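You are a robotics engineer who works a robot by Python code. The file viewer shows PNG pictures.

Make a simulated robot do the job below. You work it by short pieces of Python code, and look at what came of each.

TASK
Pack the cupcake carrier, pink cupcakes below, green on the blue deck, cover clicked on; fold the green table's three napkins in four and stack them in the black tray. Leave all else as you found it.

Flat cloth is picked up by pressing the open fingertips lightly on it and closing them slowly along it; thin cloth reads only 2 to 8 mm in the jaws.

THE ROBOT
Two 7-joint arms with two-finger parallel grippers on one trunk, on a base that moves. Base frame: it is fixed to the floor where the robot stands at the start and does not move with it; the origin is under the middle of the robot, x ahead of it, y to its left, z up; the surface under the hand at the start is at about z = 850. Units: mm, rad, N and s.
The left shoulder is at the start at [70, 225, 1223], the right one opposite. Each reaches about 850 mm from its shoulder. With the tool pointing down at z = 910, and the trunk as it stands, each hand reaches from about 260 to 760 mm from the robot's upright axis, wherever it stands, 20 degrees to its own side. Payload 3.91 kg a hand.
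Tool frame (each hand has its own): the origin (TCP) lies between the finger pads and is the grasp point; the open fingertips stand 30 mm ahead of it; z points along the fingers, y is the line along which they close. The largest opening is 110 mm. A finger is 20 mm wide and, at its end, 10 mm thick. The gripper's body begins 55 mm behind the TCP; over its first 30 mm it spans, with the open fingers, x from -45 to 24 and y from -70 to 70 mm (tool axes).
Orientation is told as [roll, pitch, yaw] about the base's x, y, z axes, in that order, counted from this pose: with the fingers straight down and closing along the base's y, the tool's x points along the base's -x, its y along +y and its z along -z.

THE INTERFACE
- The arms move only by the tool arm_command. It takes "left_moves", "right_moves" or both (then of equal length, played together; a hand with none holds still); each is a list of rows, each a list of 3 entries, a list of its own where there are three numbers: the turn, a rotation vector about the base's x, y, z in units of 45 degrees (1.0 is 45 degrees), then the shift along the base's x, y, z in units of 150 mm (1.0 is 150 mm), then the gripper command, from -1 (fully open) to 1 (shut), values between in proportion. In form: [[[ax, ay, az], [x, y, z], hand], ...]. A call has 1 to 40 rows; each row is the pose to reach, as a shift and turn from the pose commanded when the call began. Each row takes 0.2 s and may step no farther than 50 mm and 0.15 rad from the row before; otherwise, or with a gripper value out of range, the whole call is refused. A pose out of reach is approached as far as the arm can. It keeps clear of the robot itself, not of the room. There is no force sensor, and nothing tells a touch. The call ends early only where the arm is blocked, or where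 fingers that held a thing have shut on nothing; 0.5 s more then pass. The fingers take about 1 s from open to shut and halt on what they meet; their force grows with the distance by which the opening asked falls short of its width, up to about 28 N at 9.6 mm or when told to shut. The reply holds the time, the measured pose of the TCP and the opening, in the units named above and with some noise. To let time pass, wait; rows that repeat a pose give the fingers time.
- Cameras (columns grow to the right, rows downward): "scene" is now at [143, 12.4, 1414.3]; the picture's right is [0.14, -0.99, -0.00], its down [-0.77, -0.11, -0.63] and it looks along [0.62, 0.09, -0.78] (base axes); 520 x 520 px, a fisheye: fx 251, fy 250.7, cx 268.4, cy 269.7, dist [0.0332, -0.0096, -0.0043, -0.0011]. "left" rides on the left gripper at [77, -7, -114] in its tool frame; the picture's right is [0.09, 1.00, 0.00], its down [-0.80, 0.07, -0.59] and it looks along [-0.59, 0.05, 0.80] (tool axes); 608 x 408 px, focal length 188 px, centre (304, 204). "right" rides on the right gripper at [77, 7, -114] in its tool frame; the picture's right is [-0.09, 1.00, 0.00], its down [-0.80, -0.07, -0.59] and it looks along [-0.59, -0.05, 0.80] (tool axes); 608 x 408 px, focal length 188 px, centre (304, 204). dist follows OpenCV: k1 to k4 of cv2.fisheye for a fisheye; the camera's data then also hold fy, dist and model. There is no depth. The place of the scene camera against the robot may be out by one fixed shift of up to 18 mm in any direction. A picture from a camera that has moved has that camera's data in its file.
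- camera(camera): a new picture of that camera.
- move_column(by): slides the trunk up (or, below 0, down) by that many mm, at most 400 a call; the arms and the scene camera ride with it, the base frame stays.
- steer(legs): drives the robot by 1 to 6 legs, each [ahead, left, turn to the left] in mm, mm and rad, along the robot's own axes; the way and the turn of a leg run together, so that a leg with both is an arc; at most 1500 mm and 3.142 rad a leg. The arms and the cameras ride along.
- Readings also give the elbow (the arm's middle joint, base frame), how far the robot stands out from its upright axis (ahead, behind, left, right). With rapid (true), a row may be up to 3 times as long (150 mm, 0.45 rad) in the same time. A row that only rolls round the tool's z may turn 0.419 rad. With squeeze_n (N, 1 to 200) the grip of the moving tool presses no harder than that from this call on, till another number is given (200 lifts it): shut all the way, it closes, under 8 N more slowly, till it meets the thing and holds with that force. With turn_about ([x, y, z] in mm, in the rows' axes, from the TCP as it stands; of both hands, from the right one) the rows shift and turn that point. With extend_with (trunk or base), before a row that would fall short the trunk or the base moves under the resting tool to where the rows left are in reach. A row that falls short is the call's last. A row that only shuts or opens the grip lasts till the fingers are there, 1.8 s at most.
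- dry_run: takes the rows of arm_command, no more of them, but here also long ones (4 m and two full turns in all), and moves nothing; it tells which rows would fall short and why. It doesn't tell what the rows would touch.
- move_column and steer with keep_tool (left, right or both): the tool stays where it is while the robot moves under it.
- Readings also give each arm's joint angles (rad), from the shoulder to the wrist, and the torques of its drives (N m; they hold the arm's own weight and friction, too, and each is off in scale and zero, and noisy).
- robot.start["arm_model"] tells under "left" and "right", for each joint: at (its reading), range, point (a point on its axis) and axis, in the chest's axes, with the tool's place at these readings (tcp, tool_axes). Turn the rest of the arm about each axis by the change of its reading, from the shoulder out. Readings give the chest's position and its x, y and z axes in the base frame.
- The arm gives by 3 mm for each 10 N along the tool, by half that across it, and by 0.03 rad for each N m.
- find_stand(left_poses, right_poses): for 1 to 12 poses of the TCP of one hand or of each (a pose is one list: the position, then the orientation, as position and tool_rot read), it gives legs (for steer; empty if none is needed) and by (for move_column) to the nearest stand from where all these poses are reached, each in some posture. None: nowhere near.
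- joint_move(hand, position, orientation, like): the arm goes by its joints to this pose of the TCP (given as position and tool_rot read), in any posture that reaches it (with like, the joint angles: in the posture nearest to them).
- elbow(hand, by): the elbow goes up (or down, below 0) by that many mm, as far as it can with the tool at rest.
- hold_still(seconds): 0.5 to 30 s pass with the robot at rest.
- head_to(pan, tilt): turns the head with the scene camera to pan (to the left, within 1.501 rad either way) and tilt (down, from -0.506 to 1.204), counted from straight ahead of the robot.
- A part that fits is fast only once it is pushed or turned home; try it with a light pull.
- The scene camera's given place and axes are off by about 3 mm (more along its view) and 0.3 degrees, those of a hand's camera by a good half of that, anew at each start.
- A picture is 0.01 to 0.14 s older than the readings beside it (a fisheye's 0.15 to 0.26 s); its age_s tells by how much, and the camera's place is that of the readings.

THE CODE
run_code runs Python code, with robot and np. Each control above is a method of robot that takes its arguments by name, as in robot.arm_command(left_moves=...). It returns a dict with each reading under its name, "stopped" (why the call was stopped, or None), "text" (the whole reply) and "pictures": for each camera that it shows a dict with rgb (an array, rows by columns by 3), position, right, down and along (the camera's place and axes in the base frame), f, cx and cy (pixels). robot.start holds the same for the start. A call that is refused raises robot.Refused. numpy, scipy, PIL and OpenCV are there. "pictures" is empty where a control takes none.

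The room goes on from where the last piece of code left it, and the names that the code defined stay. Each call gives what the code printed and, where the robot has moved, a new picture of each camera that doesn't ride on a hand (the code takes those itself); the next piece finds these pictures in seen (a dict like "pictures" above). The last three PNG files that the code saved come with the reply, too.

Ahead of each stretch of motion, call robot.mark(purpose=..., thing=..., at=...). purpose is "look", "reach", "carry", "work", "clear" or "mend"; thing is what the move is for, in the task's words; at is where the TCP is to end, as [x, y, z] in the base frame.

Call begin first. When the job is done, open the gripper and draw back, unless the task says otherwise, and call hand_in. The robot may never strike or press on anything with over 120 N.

Request:
begin()

```text
The code runs in /workdir/runs/start0.
time: 0.0
left_position: [487.9, 150.4, 1113.0]
left_tool_rot: [0.0, 0.002, 0.0]
left_gripper_width: 109.9
left_joint angles: [2.367, 0.496, -2.149, 1.735, -1.318, 0.648, 2.69]
left_joint torques: [12.75, -0.98, 5.53, -3.9, 0.1, 0.08, 0.15]
left_elbow: [268.0, 353.0, 1410.0]
right_position: [511.3, -169.3, 1075.3]
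right_tool_rot: [0.0, 0.0, -0.002]
right_gripper_width: 109.9
right_joint angles: [2.274, 0.51, -2.189, 1.676, -1.278, 0.569, 2.632]
right_joint torques: [16.52, -0.74, 6.94, -3.73, -0.06, 0.0, 0.16]
right_elbow: [283.0, -357.0, 1389.0]
trunk travel left (down, up): [-718.0, 222.0]
robot x, y, heading: [1.7, -0.9, -0.003]
stands out: [560.0, 260.0, 430.0, 440.0]
chest position: [5.4, -0.2, 1222.8]
chest axes: [[1.0, 0.0, -0.0044], [0.0, 1.0, 0.0001], [0.0044, -0.0001, 1.0]]
head pan, tilt: [0.143, 0.885]
at 0 s; pictures: scene
```

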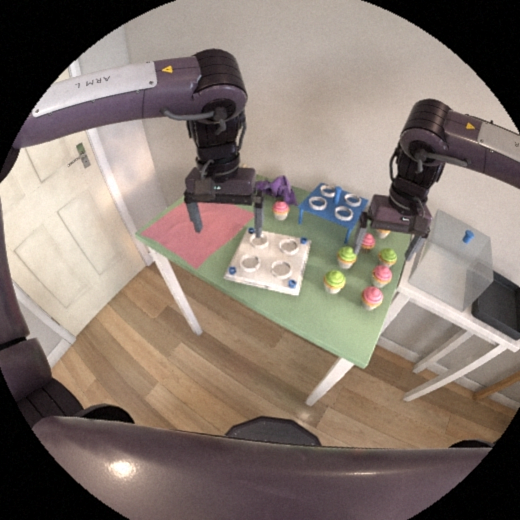

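```python
from PIL import Image
import cv2, json
print(robot.start.keys())
print(robot.start['arm_model'])
def save(p,name,scale=1,crop=None):
    im=Image.fromarray(p['rgb'] if isinstance(p,dict) else p)
    if crop: im=im.crop(crop)
    im=im.resize((int(im.width*scale),int(im.height*scale)),Image.LANCZOS)
    im.save(name)
S0=robot.camera(camera='scene')
print(S0['text'])
s0=S0['pictures']['scene']
print({k:v for k,v in s0.items() if k!='rgb'})
l0=robot.camera(camera='left')['pictures']['left']
r0=robot.camera(camera='right')['pictures']['right']
print({k:v for k,v in l0.items() if k!='rgb'})
save(s0,'s.png',3,(120,150,520,400))
save(l0,'l.png',2)
save(r0,'r.png',2)
```

```text
dict_keys(['stopped', 'text', 'time', 'left_position', 'left_tool_rot', 'left_gripper_width', 'left_joint angles', 'left_joint torques', 'left_elbow', 'right_position', 'right_tool_rot', 'right_gripper_width', 'right_joint angles', 'right_joint torques', 'right_elbow', 'trunk travel left (down, up)', 'robot x, y, heading', 'stands out', 'chest position', 'chest axes', 'head pan, tilt', 'pictures', 'arm_model'])
{'left': {'at': [2.36736, 0.4955, -2.14937, 1.73486, -1.31737, 0.64682, 2.6892], 'range': [[-1.15192, 2.96706], [-0.40143, 2.56563], [-2.56563, 2.56563], [0.03491, 2.51327], [-1.46608, 1.46608], [-2.00713, 2.00713], [-3.00197, 3.00197]], 'point': [[64.6, 155.1, 0.5], [64.6, 225.1, 0.5], [119.8, 267.9, 57.3], [261.7, 353.0, 188.1], [435.8, 130.7, 144.2], [476.9, 150.5, 84.6], [477.2, 150.5, 29.6]], 'axis': [[0.0, -1.0, 0.0001], [-0.718, 0.0, 0.696], [-0.6123, -0.4755, -0.6317], [0.4203, 0.481, -0.7694], [-0.7134, -0.3488, -0.6077], [-0.4374, 0.8993, -0.0027], [-0.007, -0.0004, 1.0]], 'slides': [False, False, False, False, False, False, False], 'tcp': [478.2, 150.6, -105.3], 'tool_axes':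 [[-1.0, -0.0004, -0.007], [-0.0004, 1.0, 0.0004], [0.007, 0.0004, -1.0]]}, 'right': {'at': [2.27486, 0.51051, -2.18829, 1.67534, -1.27671, 0.56985, 2.63213], 'range': [[-1.15192, 2.96706], [-0.40143, 2.56563], [-2.56563, 2.56563], [0.03491, 2.51327], [-1.46608, 1.46608], [-2.00713, 2.00713], [-3.00197, 3.00197]], 'point': [[64.6, -154.9, 0.5], [64.6, -224.9, 0.5], [124.3, -268.9, 51.6], [277.0, -357.3, 167.2], [464.4, -149.3, 110.0], [500.3, -169.1, 47.2], [500.7, -169.1, -7.8]], 'axis': [[0.0, -1.0, 0.0001], [0.6506, 0.0, -0.7594], [0.6626, -0.4885, 0.5677], [-0.3156, 0.5053, 0.8032], [0.7299, -0.4116, 0.5457], [0.4889, 0.8723, 0.0041], [0.0085, -0.0001, -1.0]], 'slides': [False, False, False, False, False, False, False], 'tcp': [501.9, -169.1, -142.8], 'tool_axes': [[-1.0, 0.0013, -0.0085], [0.0013, 1.0, -0.0001], [0.0085, -0.0001, -1.0]]}}
taken
{'position': array([ 143. ,   12.4, 1414.3]), 'right': array([ 1.423e-01, -9.898e-01, -7.000e-04]), 'down': array([-0.7692, -0.1101, -0.6294]), 'along': array([ 0.6229,  0.0901, -0.7771]), 'f': 251.0, 'cx': 268.4, 'cy': 269.7, 'fy': 250.7, 'dist': array([ 0.0332, -0.0096, -0.0043, -0.0011]), 'model': 'fisheye', 'age_s': 0.22}
{'position': array([ 411.3,  144. , 1227.3]), 'right': array([-9.050e-02,  9.959e-01,  2.000e-04]), 'down': array([0.8019, 0.0728, 0.5929]), 'along': array([ 0.5905,  0.0539, -0.8052]), 'f': 188.2, 'cx': 304.0, 'cy': 204.0, 'age_s': 0.098}
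at 0 s; pictures: s.png, l.png, r.png
```

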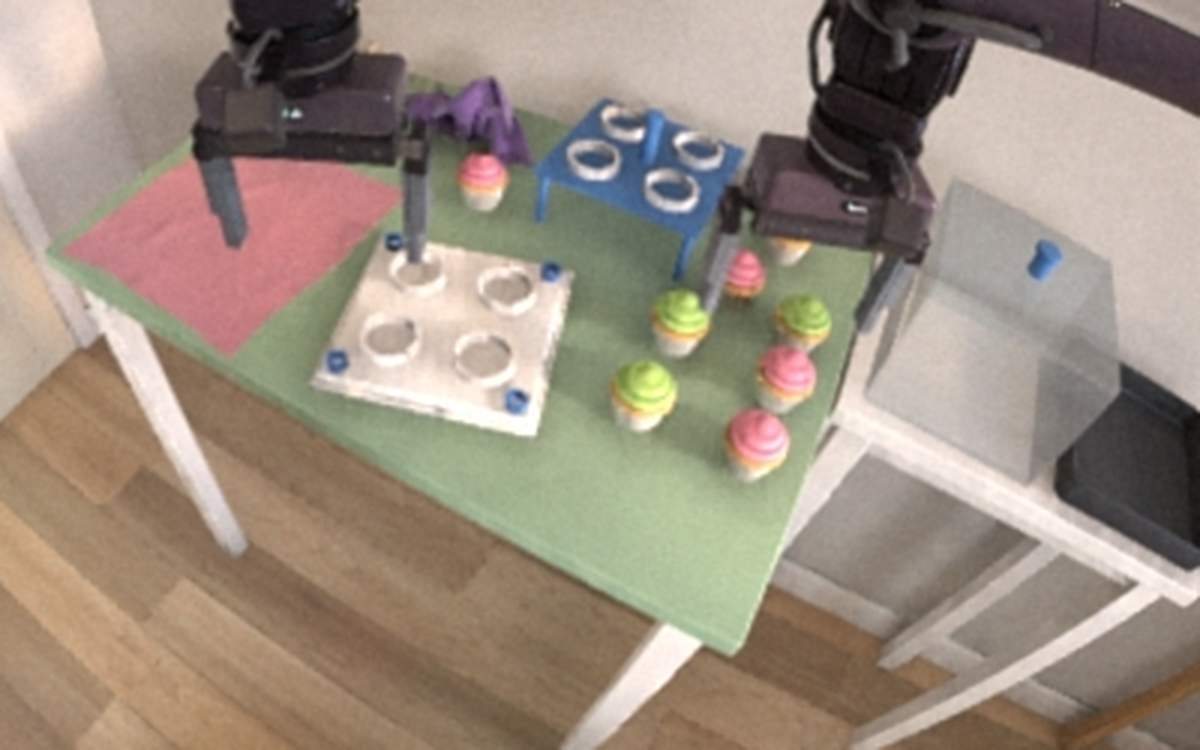

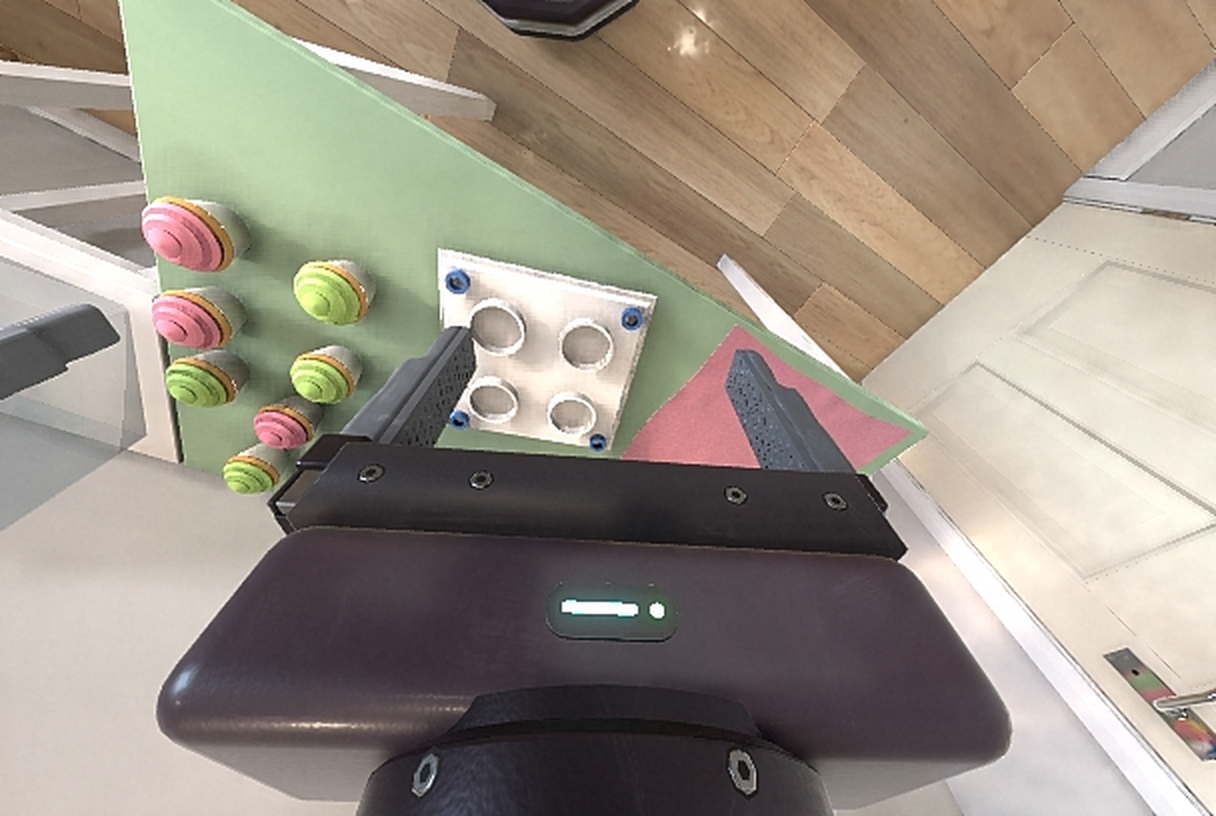

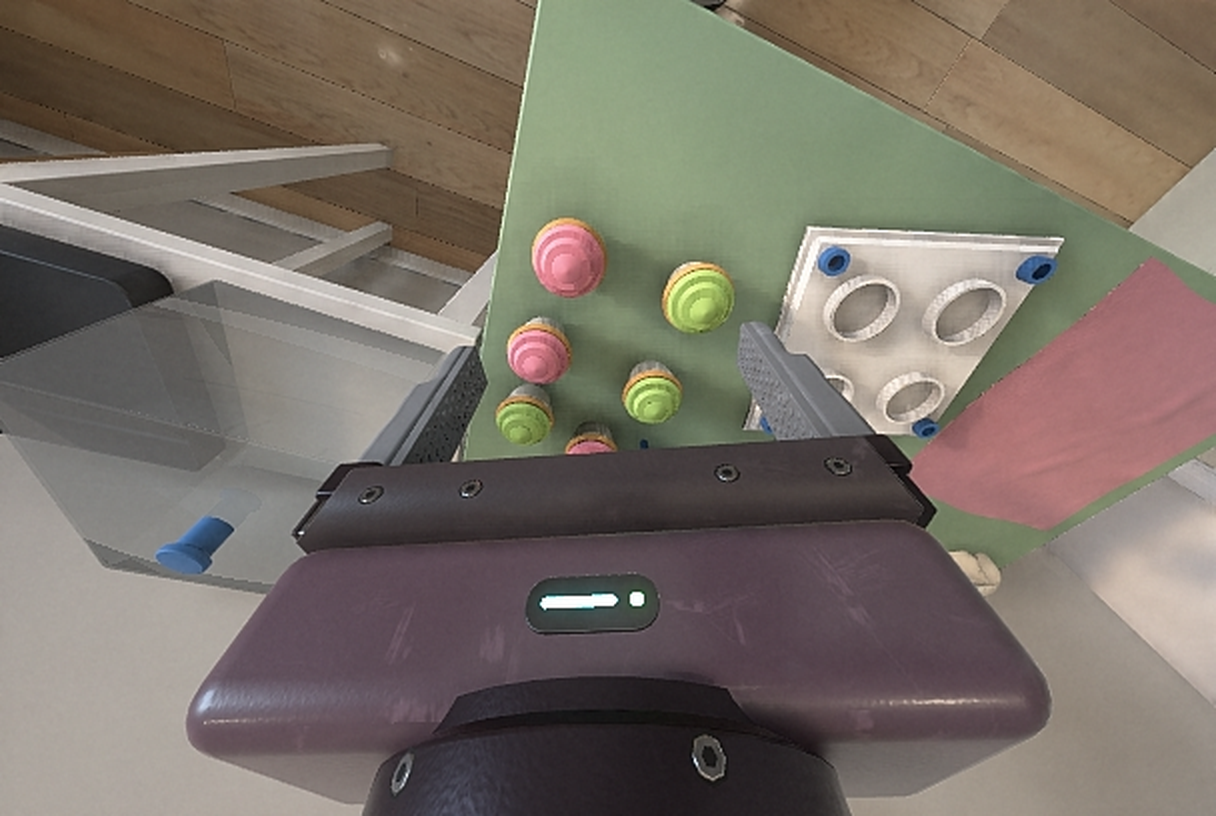

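```python
from scipy.spatial.transform import Rotation as Rot
from PIL import ImageDraw
def grab(cam,n=4):
    ps=[robot.camera(camera=cam)['pictures'][cam] for i in range(n)]
    p=dict(ps[-1]); p['rgb']=np.mean([q['rgb'].astype(float) for q in ps],0).round().astype(np.uint8)
    for k in ['position','right','down','along']: p[k]=np.mean([q[k] for q in ps],0)
    return p
def CR(p): return np.array([p['right'],p['down'],p['along']])
def proj(p,X):
    X=np.asarray(X,float); Y=(X-p['position'])@CR(p).T
    if p.get('model')=='fisheye':
        r=np.hypot(Y[...,0],Y[...,1]); th=np.arctan2(r,Y[...,2]); k=p['dist']
        td=th*(1+k[0]*th**2+k[1]*th**4+k[2]*th**6+k[3]*th**8); r=np.maximum(r,1e-9)
        return np.stack([p['cx']+p['f']*td*Y[...,0]/r,p['cy']+p['fy']*td*Y[...,1]/r],-1)
    z=np.where(Y[...,2]>1e-3,Y[...,2],1e-3)
    return np.stack([p['cx']+p['f']*Y[...,0]/z,p['cy']+p['f']*Y[...,1]/z],-1)
def ray(p,uv):
    u,v=uv
    if p.get('model')=='fisheye':
        a=(u-p['cx'])/p['f']; b=(v-p['cy'])/p['fy']; td=np.hypot(a,b); th=td; k=p['dist']
        for i in range(30): th=td/(1+k[0]*th**2+k[1]*th**4+k[2]*th**6+k[3]*th**8)
        d=np.array([a/max(td,1e-9)*np.sin(th),b/max(td,1e-9)*np.sin(th),np.cos(th)])
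    else: d=np.array([(u-p['cx'])/p['f'],(v-p['cy'])/p['f'],1.])
    d=d@CR(p); return d/np.linalg.norm(d)
def onz(p,uv,z):
    d=ray(p,uv); return p['position']+d*(z-p['position'][2])/d[2]
def tri(obs):
    A=np.zeros((3,3)); b=np.zeros(3)
    for p,uv in obs:
        d=ray(p,uv); M=np.eye(3)-np.outer(d,d); A+=M; b+=M@p['position']
    X=np.linalg.solve(A,b)
    return X.round(1),[float(np.linalg.norm(proj(p,X)-uv).round(1)) for p,uv in obs]
def top(p,z,xr,yr,s=1.0,name=None,grid=50,pts=None):
    # up = +x, left=+y
    xs=np.arange(xr[1],xr[0],-1/s); ys=np.arange(yr[1],yr[0],-1/s)
    X,Y=np.meshgrid(xs,ys,indexing='ij')
    uv=proj(p,np.stack([X,Y,np.full_like(X,z)],-1)).astype(np.float32)
    im=cv2.remap(p['rgb'],uv[...,0],uv[...,1],cv2.INTER_CUBIC)
    I=Image.fromarray(im); d=ImageDraw.Draw(I,'RGBA')
    if grid:
        for x in range(int(np.ceil(xr[0]/grid)*grid),int(xr[1])+1,grid):
            d.line([(0,(xr[1]-x)*s),(I.width,(xr[1]-x)*s)],fill=(0,0,0,50)); d.text((2,(xr[1]-x)*s),str(x),fill=(255,0,0,255))
        for y in range(int(np.ceil(yr[0]/grid)*grid),int(yr[1])+1,grid):
            d.line([((yr[1]-y)*s,0),((yr[1]-y)*s,I.height)],fill=(0,0,0,50)); d.text(((yr[1]-y)*s+2,2),str(y),fill=(255,0,0,255))
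    if pts is not None:
        for q in pts:
            u,v=(yr[1]-q[1])*s,(xr[1]-q[0])*s; d.ellipse([u-3,v-3,u+3,v+3],outline=(255,255,0,255))
    if name: I.save(name)
    return I
def zoom(p,box,s,name=None,pts=None,step=10,lines=None):
    # with ticks in original pixel coords (pixel centres at integers)
    x0,y0,x1,y1=box
    us=x0+np.arange(int((x1-x0)*s))/s; vs=y0+np.arange(int((y1-y0)*s))/s
    U,V=np.meshgrid(us,vs)
    im=cv2.remap(p['rgb'],U.astype(np.float32),V.astype(np.float32),cv2.INTER_CUBIC)
    I=Image.fromarray(im); d=ImageDraw.Draw(I,'RGBA')
    if step:
        for u in range(int(np.ceil(x0/step)*step),int(x1),step):
            d.line([((u-x0)*s,0),((u-x0)*s,8)],fill=(255,0,0,255)); d.text(((u-x0)*s+2,8),str(u),fill=(255,0,0,255))
        for v in range(int(np.ceil(y0/step)*step),int(y1),step):
            d.line([(0,(v-y0)*s),(8,(v-y0)*s)],fill=(255,0,0,255)); d.text((10,(v-y0)*s-4),str(v),fill=(255,0,0,255))
    if pts is not None:
        for q in pts:
            u,v=(proj(p,q)-[x0,y0])*s; d.ellipse([u-2,v-2,u+2,v+2],fill=(255,0,0,255))
    if lines is not None:
        for L in lines:
            q=(proj(p,np.array(L))-[x0,y0])*s; d.line([tuple(a) for a in q],fill=(255,0,0,200))
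    if name: I.save(name)
    return I
s0=grab('scene',8); l0=grab('left'); r0=grab('right')
top(s0,850,(200,1000),(-800,650),0.9,'t.png')
top(l0,850,(250,850),(-350,600),1.3,'tl.png')
top(r0,850,(250,850),(-350,600),1.3,'tr.png')
```

```text
at 0 s; pictures: t.png, tl.png, tr.png
```

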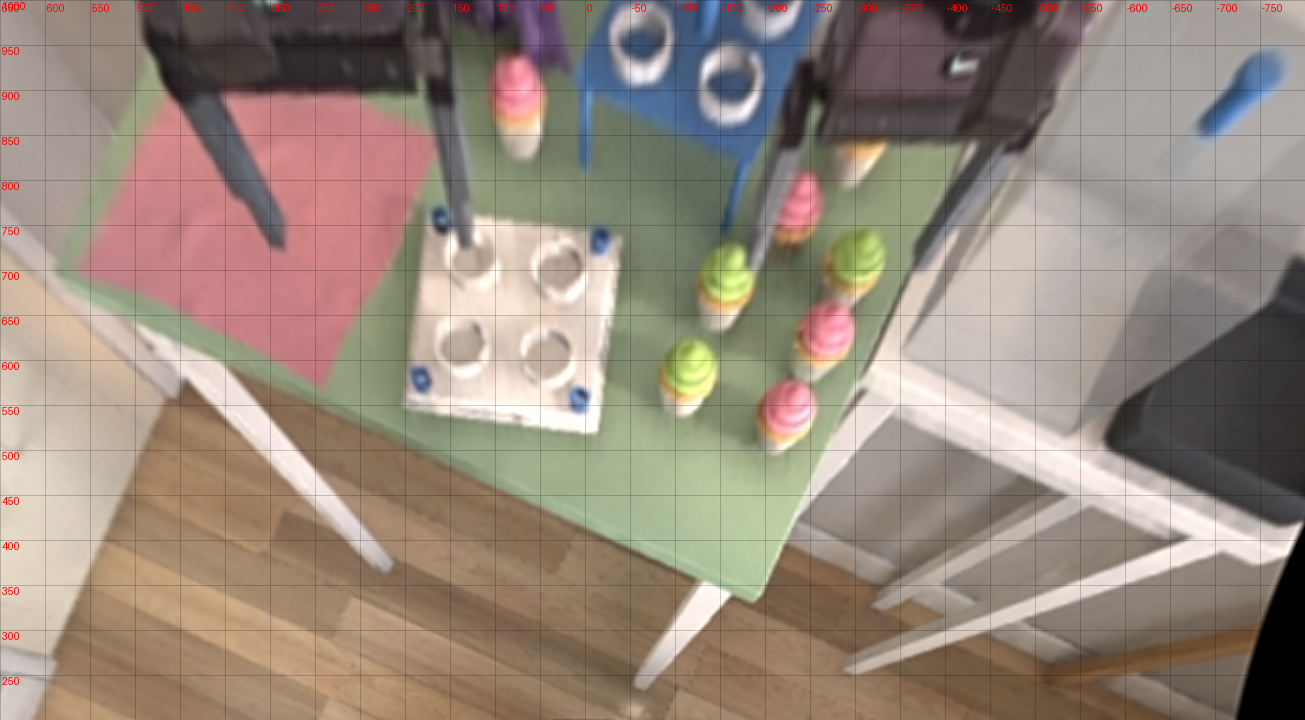

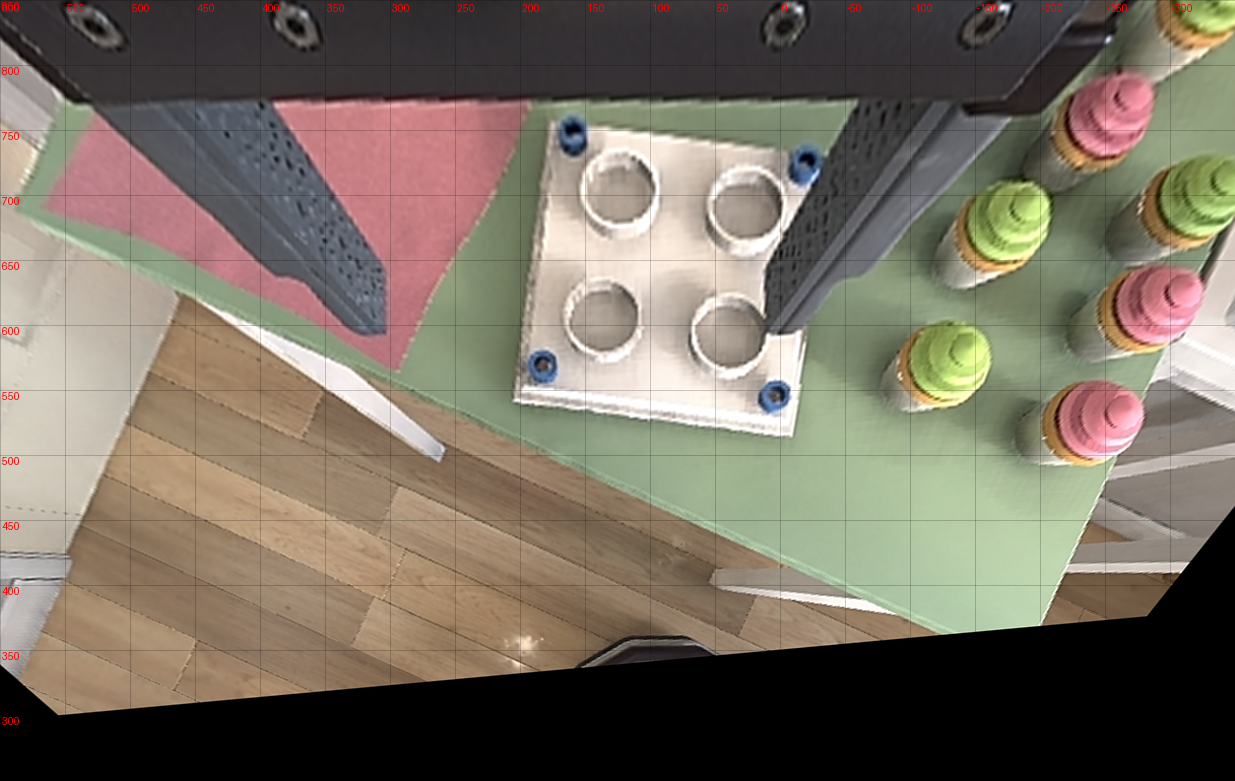

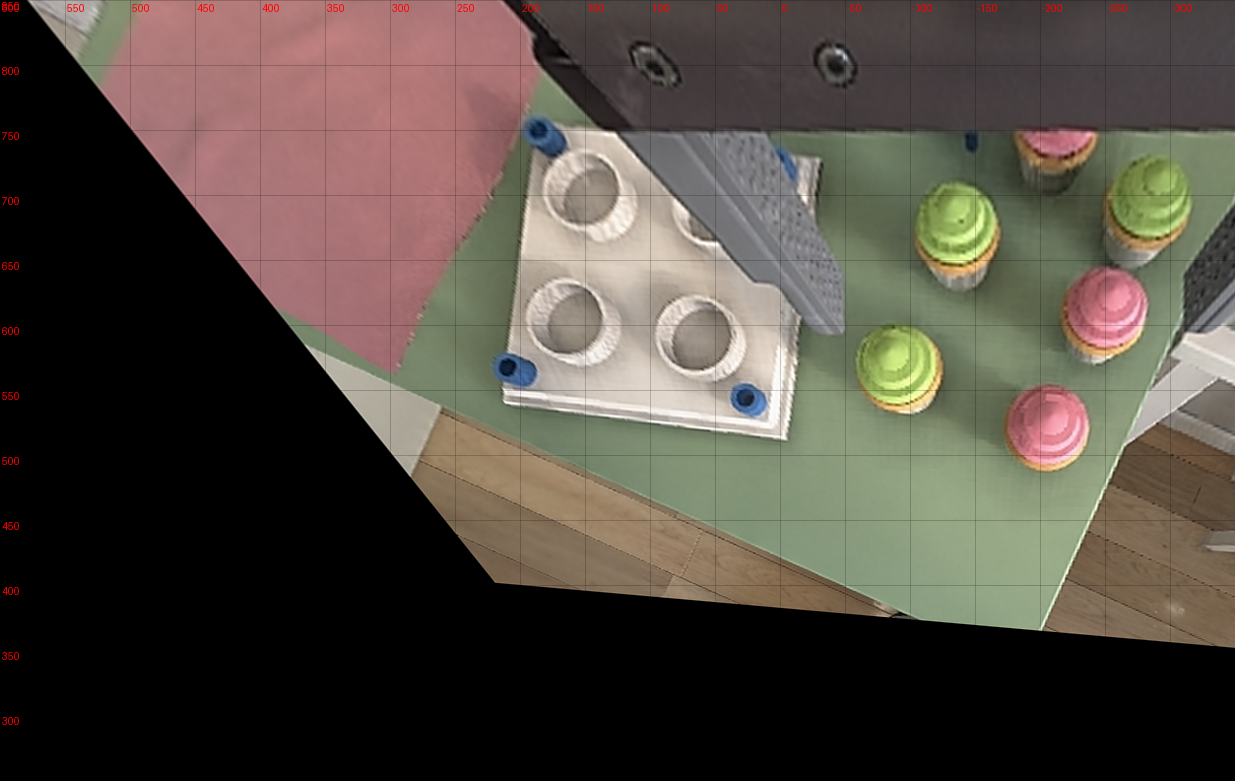

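```python
zoom(l0,(205,115,340,235),8,'a.png')
zoom(r0,(365,105,540,225),7,'b.png')
zoom(s0,(215,220,320,300),10,'c.png')
```

```text
at 0 s; pictures: a.png, b.png, c.png
```

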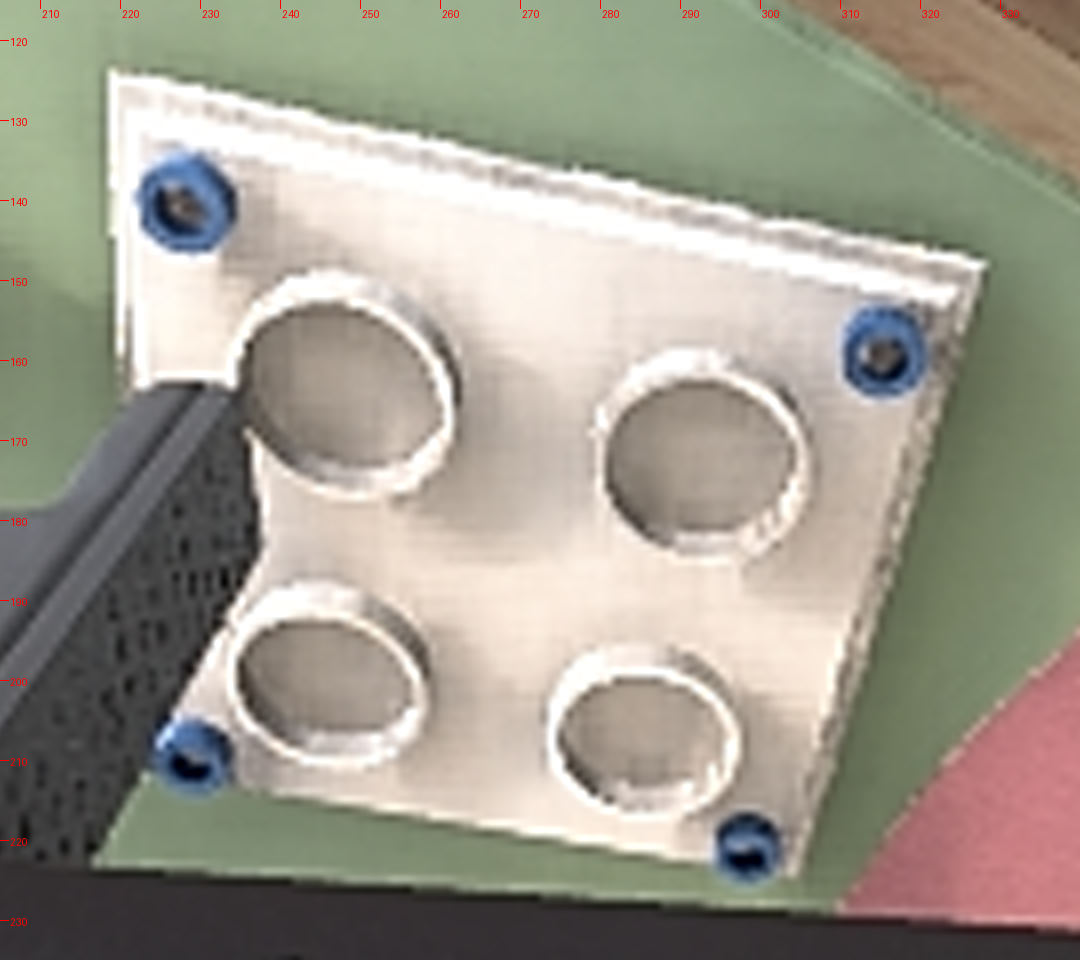

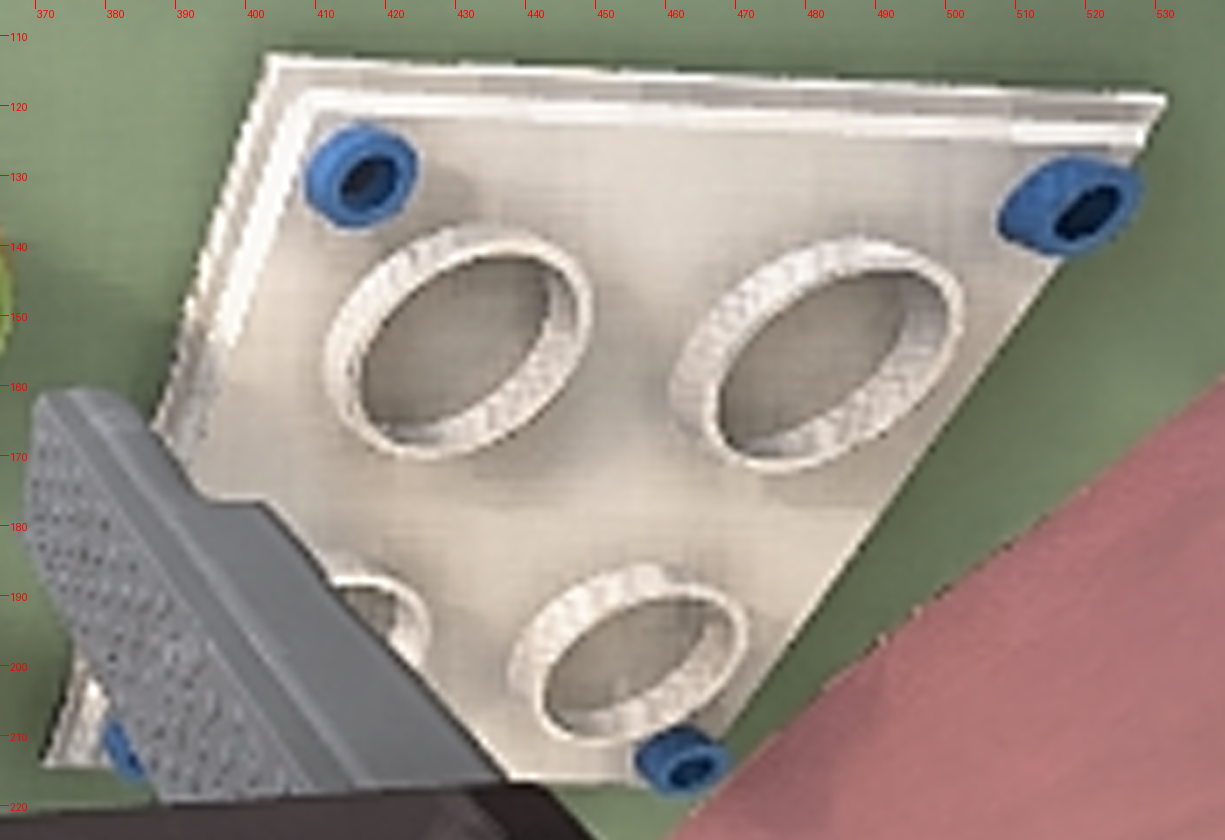

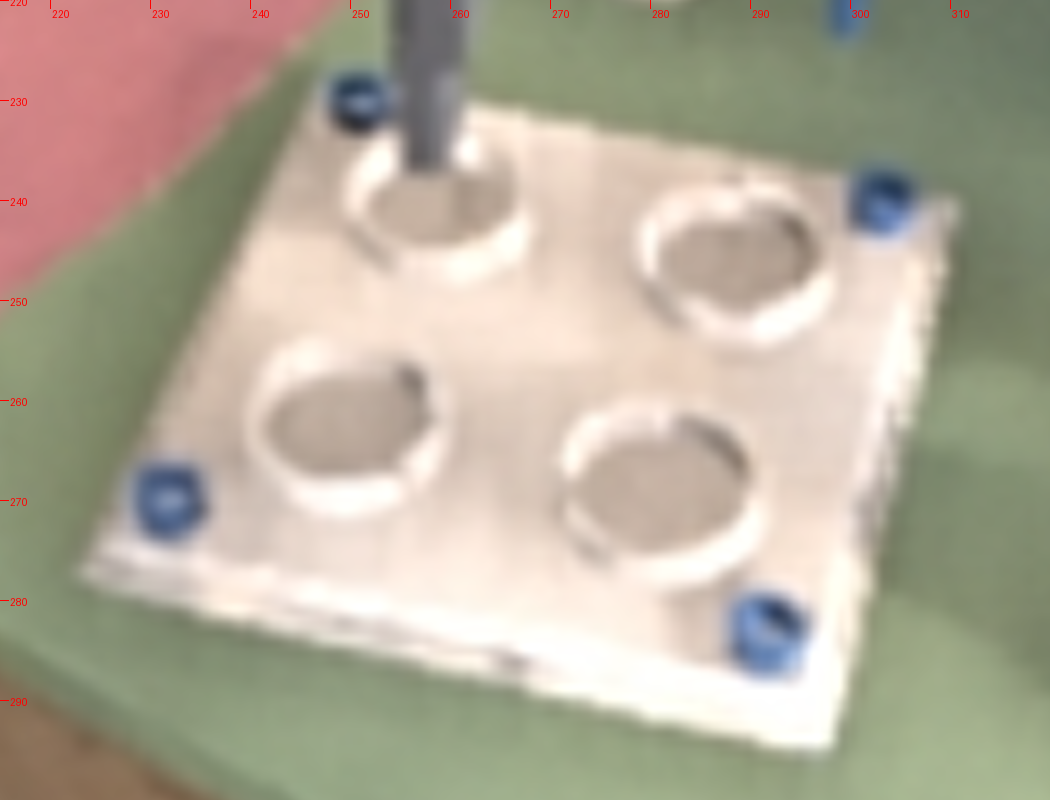

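```python
zoom(l0,(60,90,200,255),6,'a.png')
zoom(r0,(240,100,380,235),7,'b.png')
zoom(s0,(240,165,410,320),6,'c.png')
```

```text
at 0 s; pictures: a.png, b.png, c.png
```

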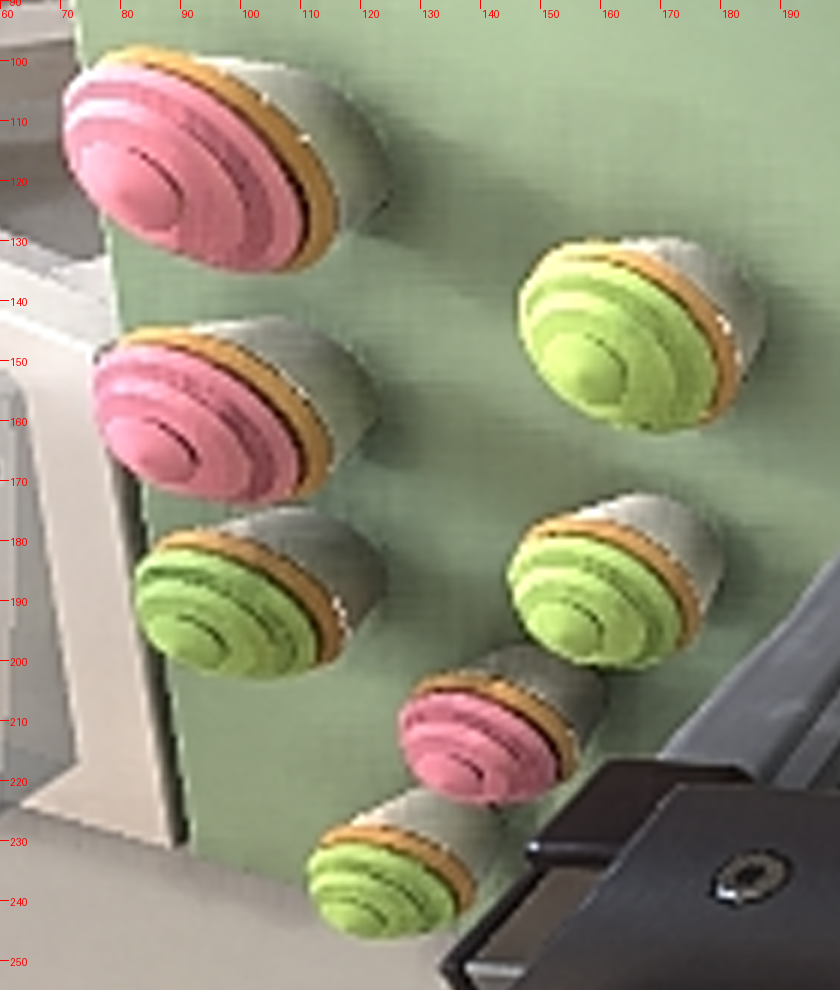

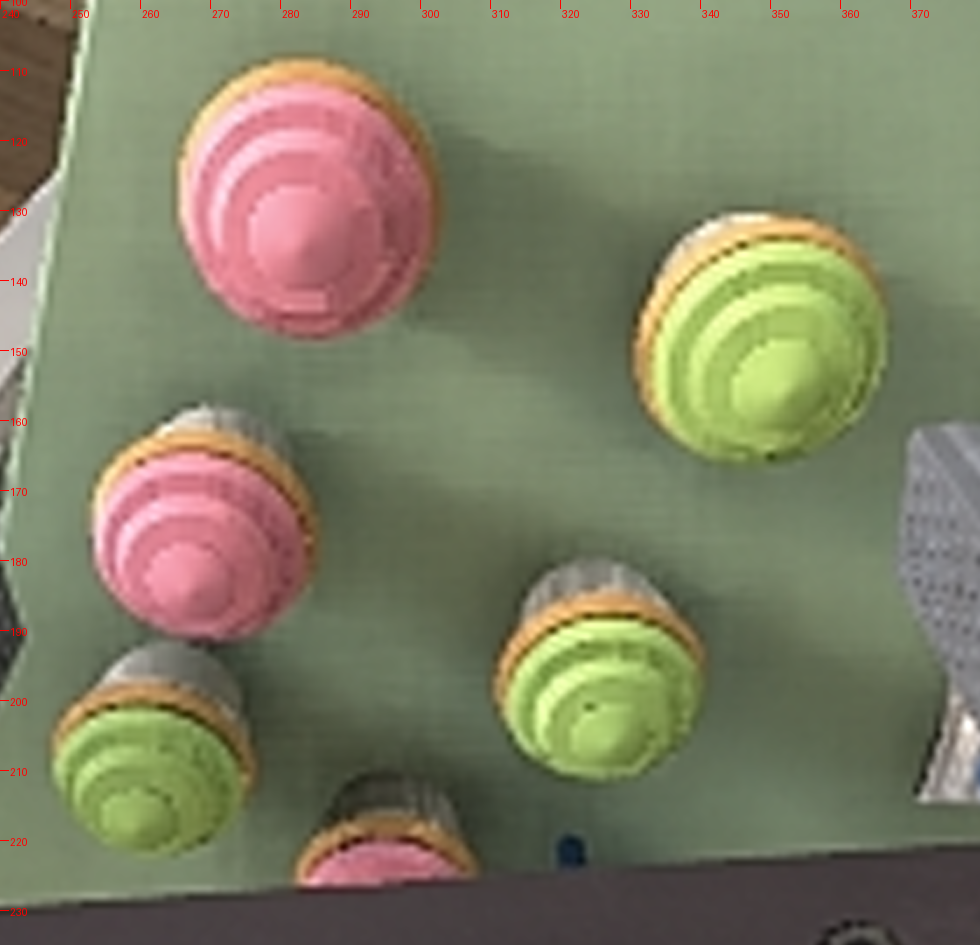

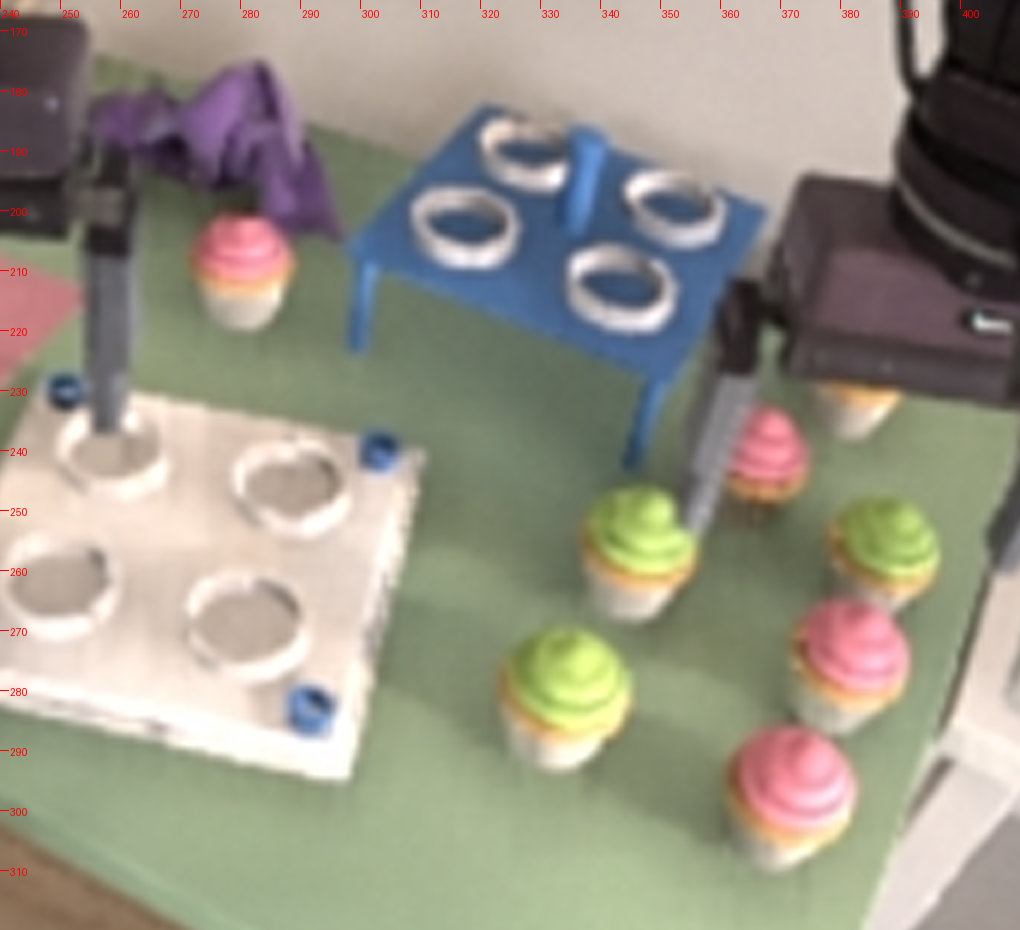

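```python
def fixc(p):
    if p.get('model')!='fisheye' and not p.get('fx'): p['cx']-=.5; p['cy']-=.5; p['fx']=1
    return p
fixc(l0);fixc(r0)
F={'sNR':((227.8,140.7),(417.5,130.2),(292.2,282.3)),'sNL':((315.2,159.7),(520.2,135.0),(231.6,269.3)),'sFL':((298,222),(463.5,214.6),(250.8,229.5)),
'rNR':((247.5,164.5),(432,154.5),(281,267.3)),'rNL':((292.5,173),(484,157),(249.7,261)),'rFL':((285.3,207.5),(456.5,200),(258.5,238.5)),
'cNR':((218.5,123.6),(403,113),(298.3,295)),'cNL':((328.5,147.8),(531.5,118.5),(222.8,277.5)),
'p1':((80.5,123.5),(283.3,135),(374,289)),'g1':((156.5,153.5),(352.3,156),(335,272)),'p2':((82.5,167.5),(266.5,184),(384,267)),'g2':((155,197.5),(325.2,206),(347.5,247.5)),'g3':((89.5,199.5),(259,218.5),(389,249.5))}
P={}
for k,(a,b,c) in F.items():
    X,e=tri([(l0,a),(r0,b)]); P[k]=X
    print(k,X,e,(proj(s0,X)-c).round(1))
from scipy.optimize import least_squares
def res(x):
    q=dict(s0); q['position']=s0['position']+x[:3]
    return np.concatenate([np.concatenate([(proj(q,P[k])-F[k][2]) for k in F if k[0] in 'src']),x/30])
o=least_squares(res,np.zeros(3)); print(o.x,o.fun.round(1))
```

```text
sNR [536.6  13.7 874.7] [0.5, 0.6] [-3.1  1.2]
sNL [558.  180.6 877.6] [0.5, 0.6] [-1.8  0.4]
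sFL [725.  159.  877.5] [0.3, 0.3] [-1.8  0.7]
rNR [579.4  47.4 878.8] [0.6, 0.7] [-2.5  1.5]
rNL [590.5 137.8 879.7] [0.2, 0.2] [-2.6  1.1]
rFL [681.  126.1 879.9] [0.1, 0.1] [-1.8  1.7]
cNR [512.9  -6.3 855. ] [0.5, 0.6] [-3.   0.8]
cNL [539.4 206.2 856.7] [0.4, 0.5] [-2.4  1. ]
p1 [ 515.1 -198.6  913.7] [1.4, 1.4] [-2.1  1.2]
g1 [555.4 -97.6 913.8] [1.0, 1.1] [-1.7  1.5]
p2 [ 593.7 -239.5  914.2] [1.4, 1.4] [-1.5  1.2]
g2 [ 655.7 -140.4  906.4] [1.3, 1.4] [-1.1  2.1]
g3 [ 669.7 -270.6  912.1] [0.8, 0.9] [-1.   0.7]
[ 0.29653503  7.06749086 -6.20233373] [-0.2  0.2  0.4 -0.6  0.2 -0.4  0.1  0.4 -0.3 -0.   0.4  0.5 -0.2 -0.1
 -0.4  0.   0.   0.2 -0.2]
at 0 s; pictures: none, as the robot has not moved
```

```python
SH=np.array([0.3,7.0,-6.2])
s0c=dict(s0); s0c['position']=s0['position']+SH
zoom(s0,(380,195,520,360),6,'a.png')
zoom(r0,(0,70,260,310),4,'b.png',step=20)
top(s0c,850,(200,1300),(-1000,700),0.75,'c.png',grid=100)
```

```text
at 0 s; pictures: a.png, b.png, c.png
```

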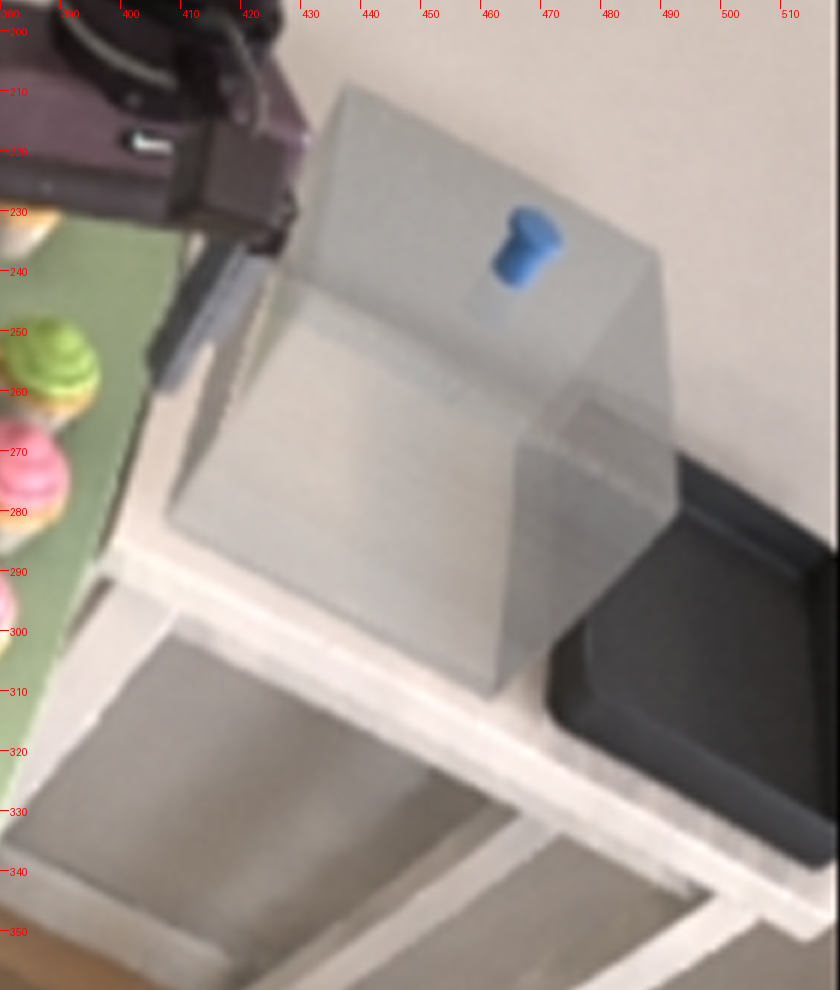

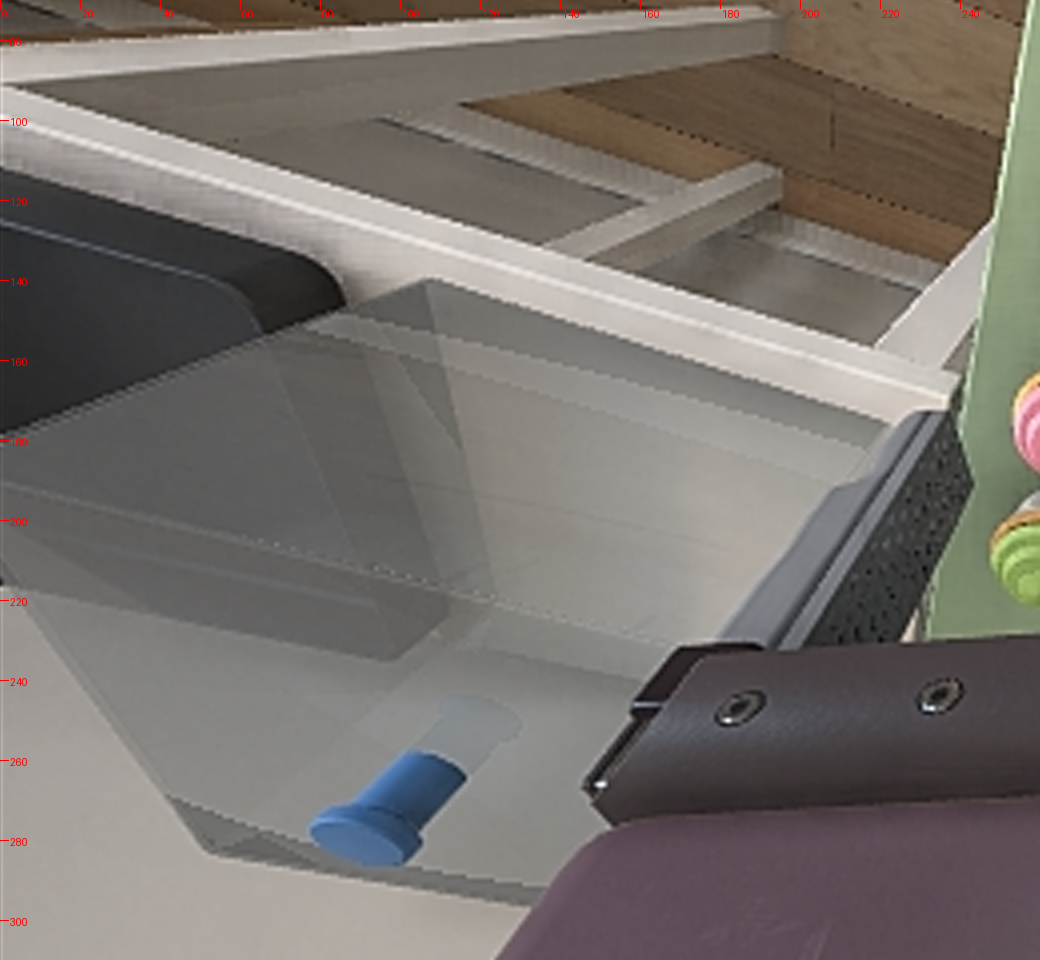

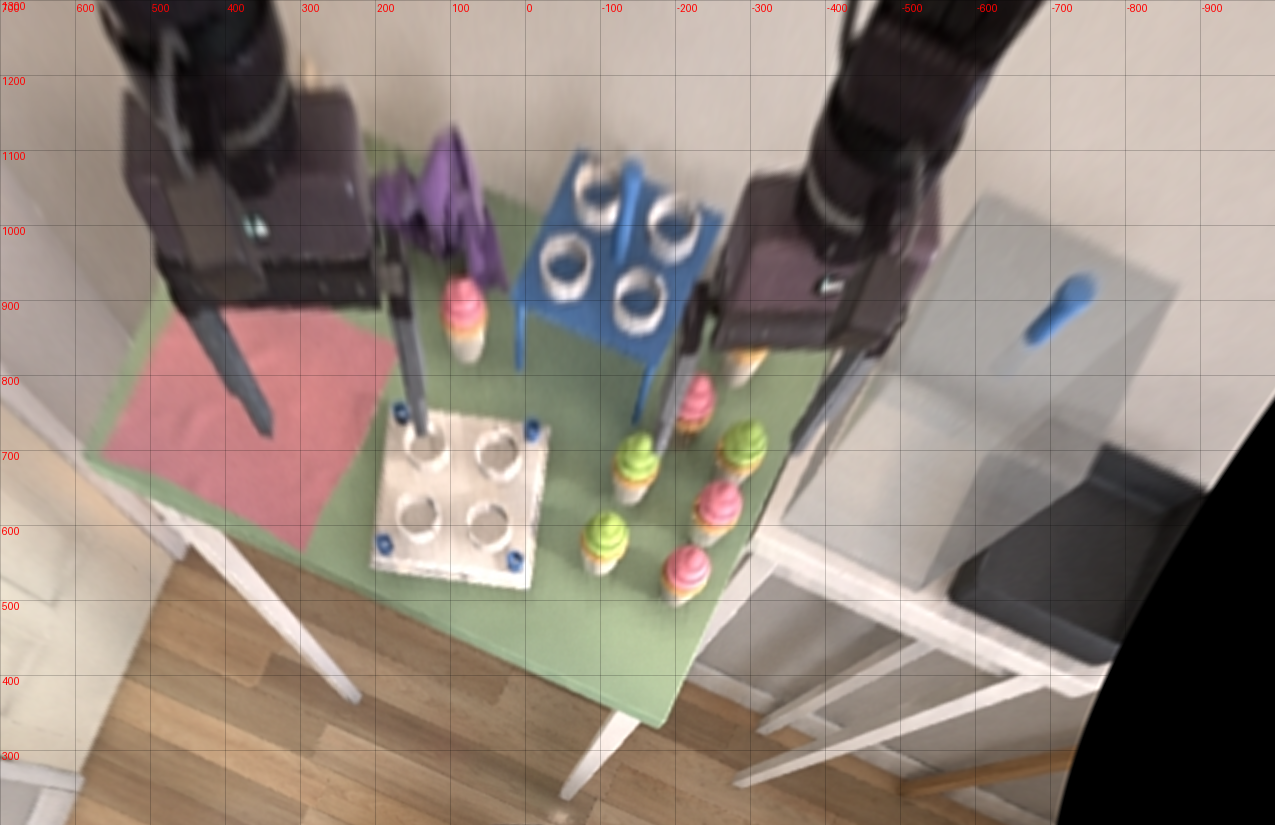

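```python
top(s0c,0,(-400,1600),(-1500,1700),0.38,'a.png',grid=200)
top(l0,0,(-400,1600),(-1500,1700),0.38,'b.png',grid=200)
for k,a,b in [('knobtop',(469.7,233),(90.5,279.5)),('covNRbot',(462.3,311),(107.3,139.5)),('covFRtop',(489.5,237),(52,283.5)),('trayFLtop',(477,260.5),(97,235))]:
    print(k,tri([(s0c,a),(r0,b)]))
O=np.array([333.,-187.]); 
e1=onz(l0,(350,133),850); print(onz(s0c,(365,366),850),onz(s0c,(137,236),850))
```

```text
knobtop (array([ 645.3, -474.9, 1043.9]), [0.1, 0.2])
covNRbot (array([ 511.2, -521.6,  852.8]), [0.3, 0.7])
covFRtop (array([ 690.5, -607.7, 1015.4]), [0.4, 0.8])
trayFLtop (array([ 683.8, -621. ,  910.2]), [0.2, 0.3])
[ 334.8639746  -181.43817066  850.        ] [677.65783102 570.89845903 850.        ]
at 0 s; pictures: a.png, b.png
```

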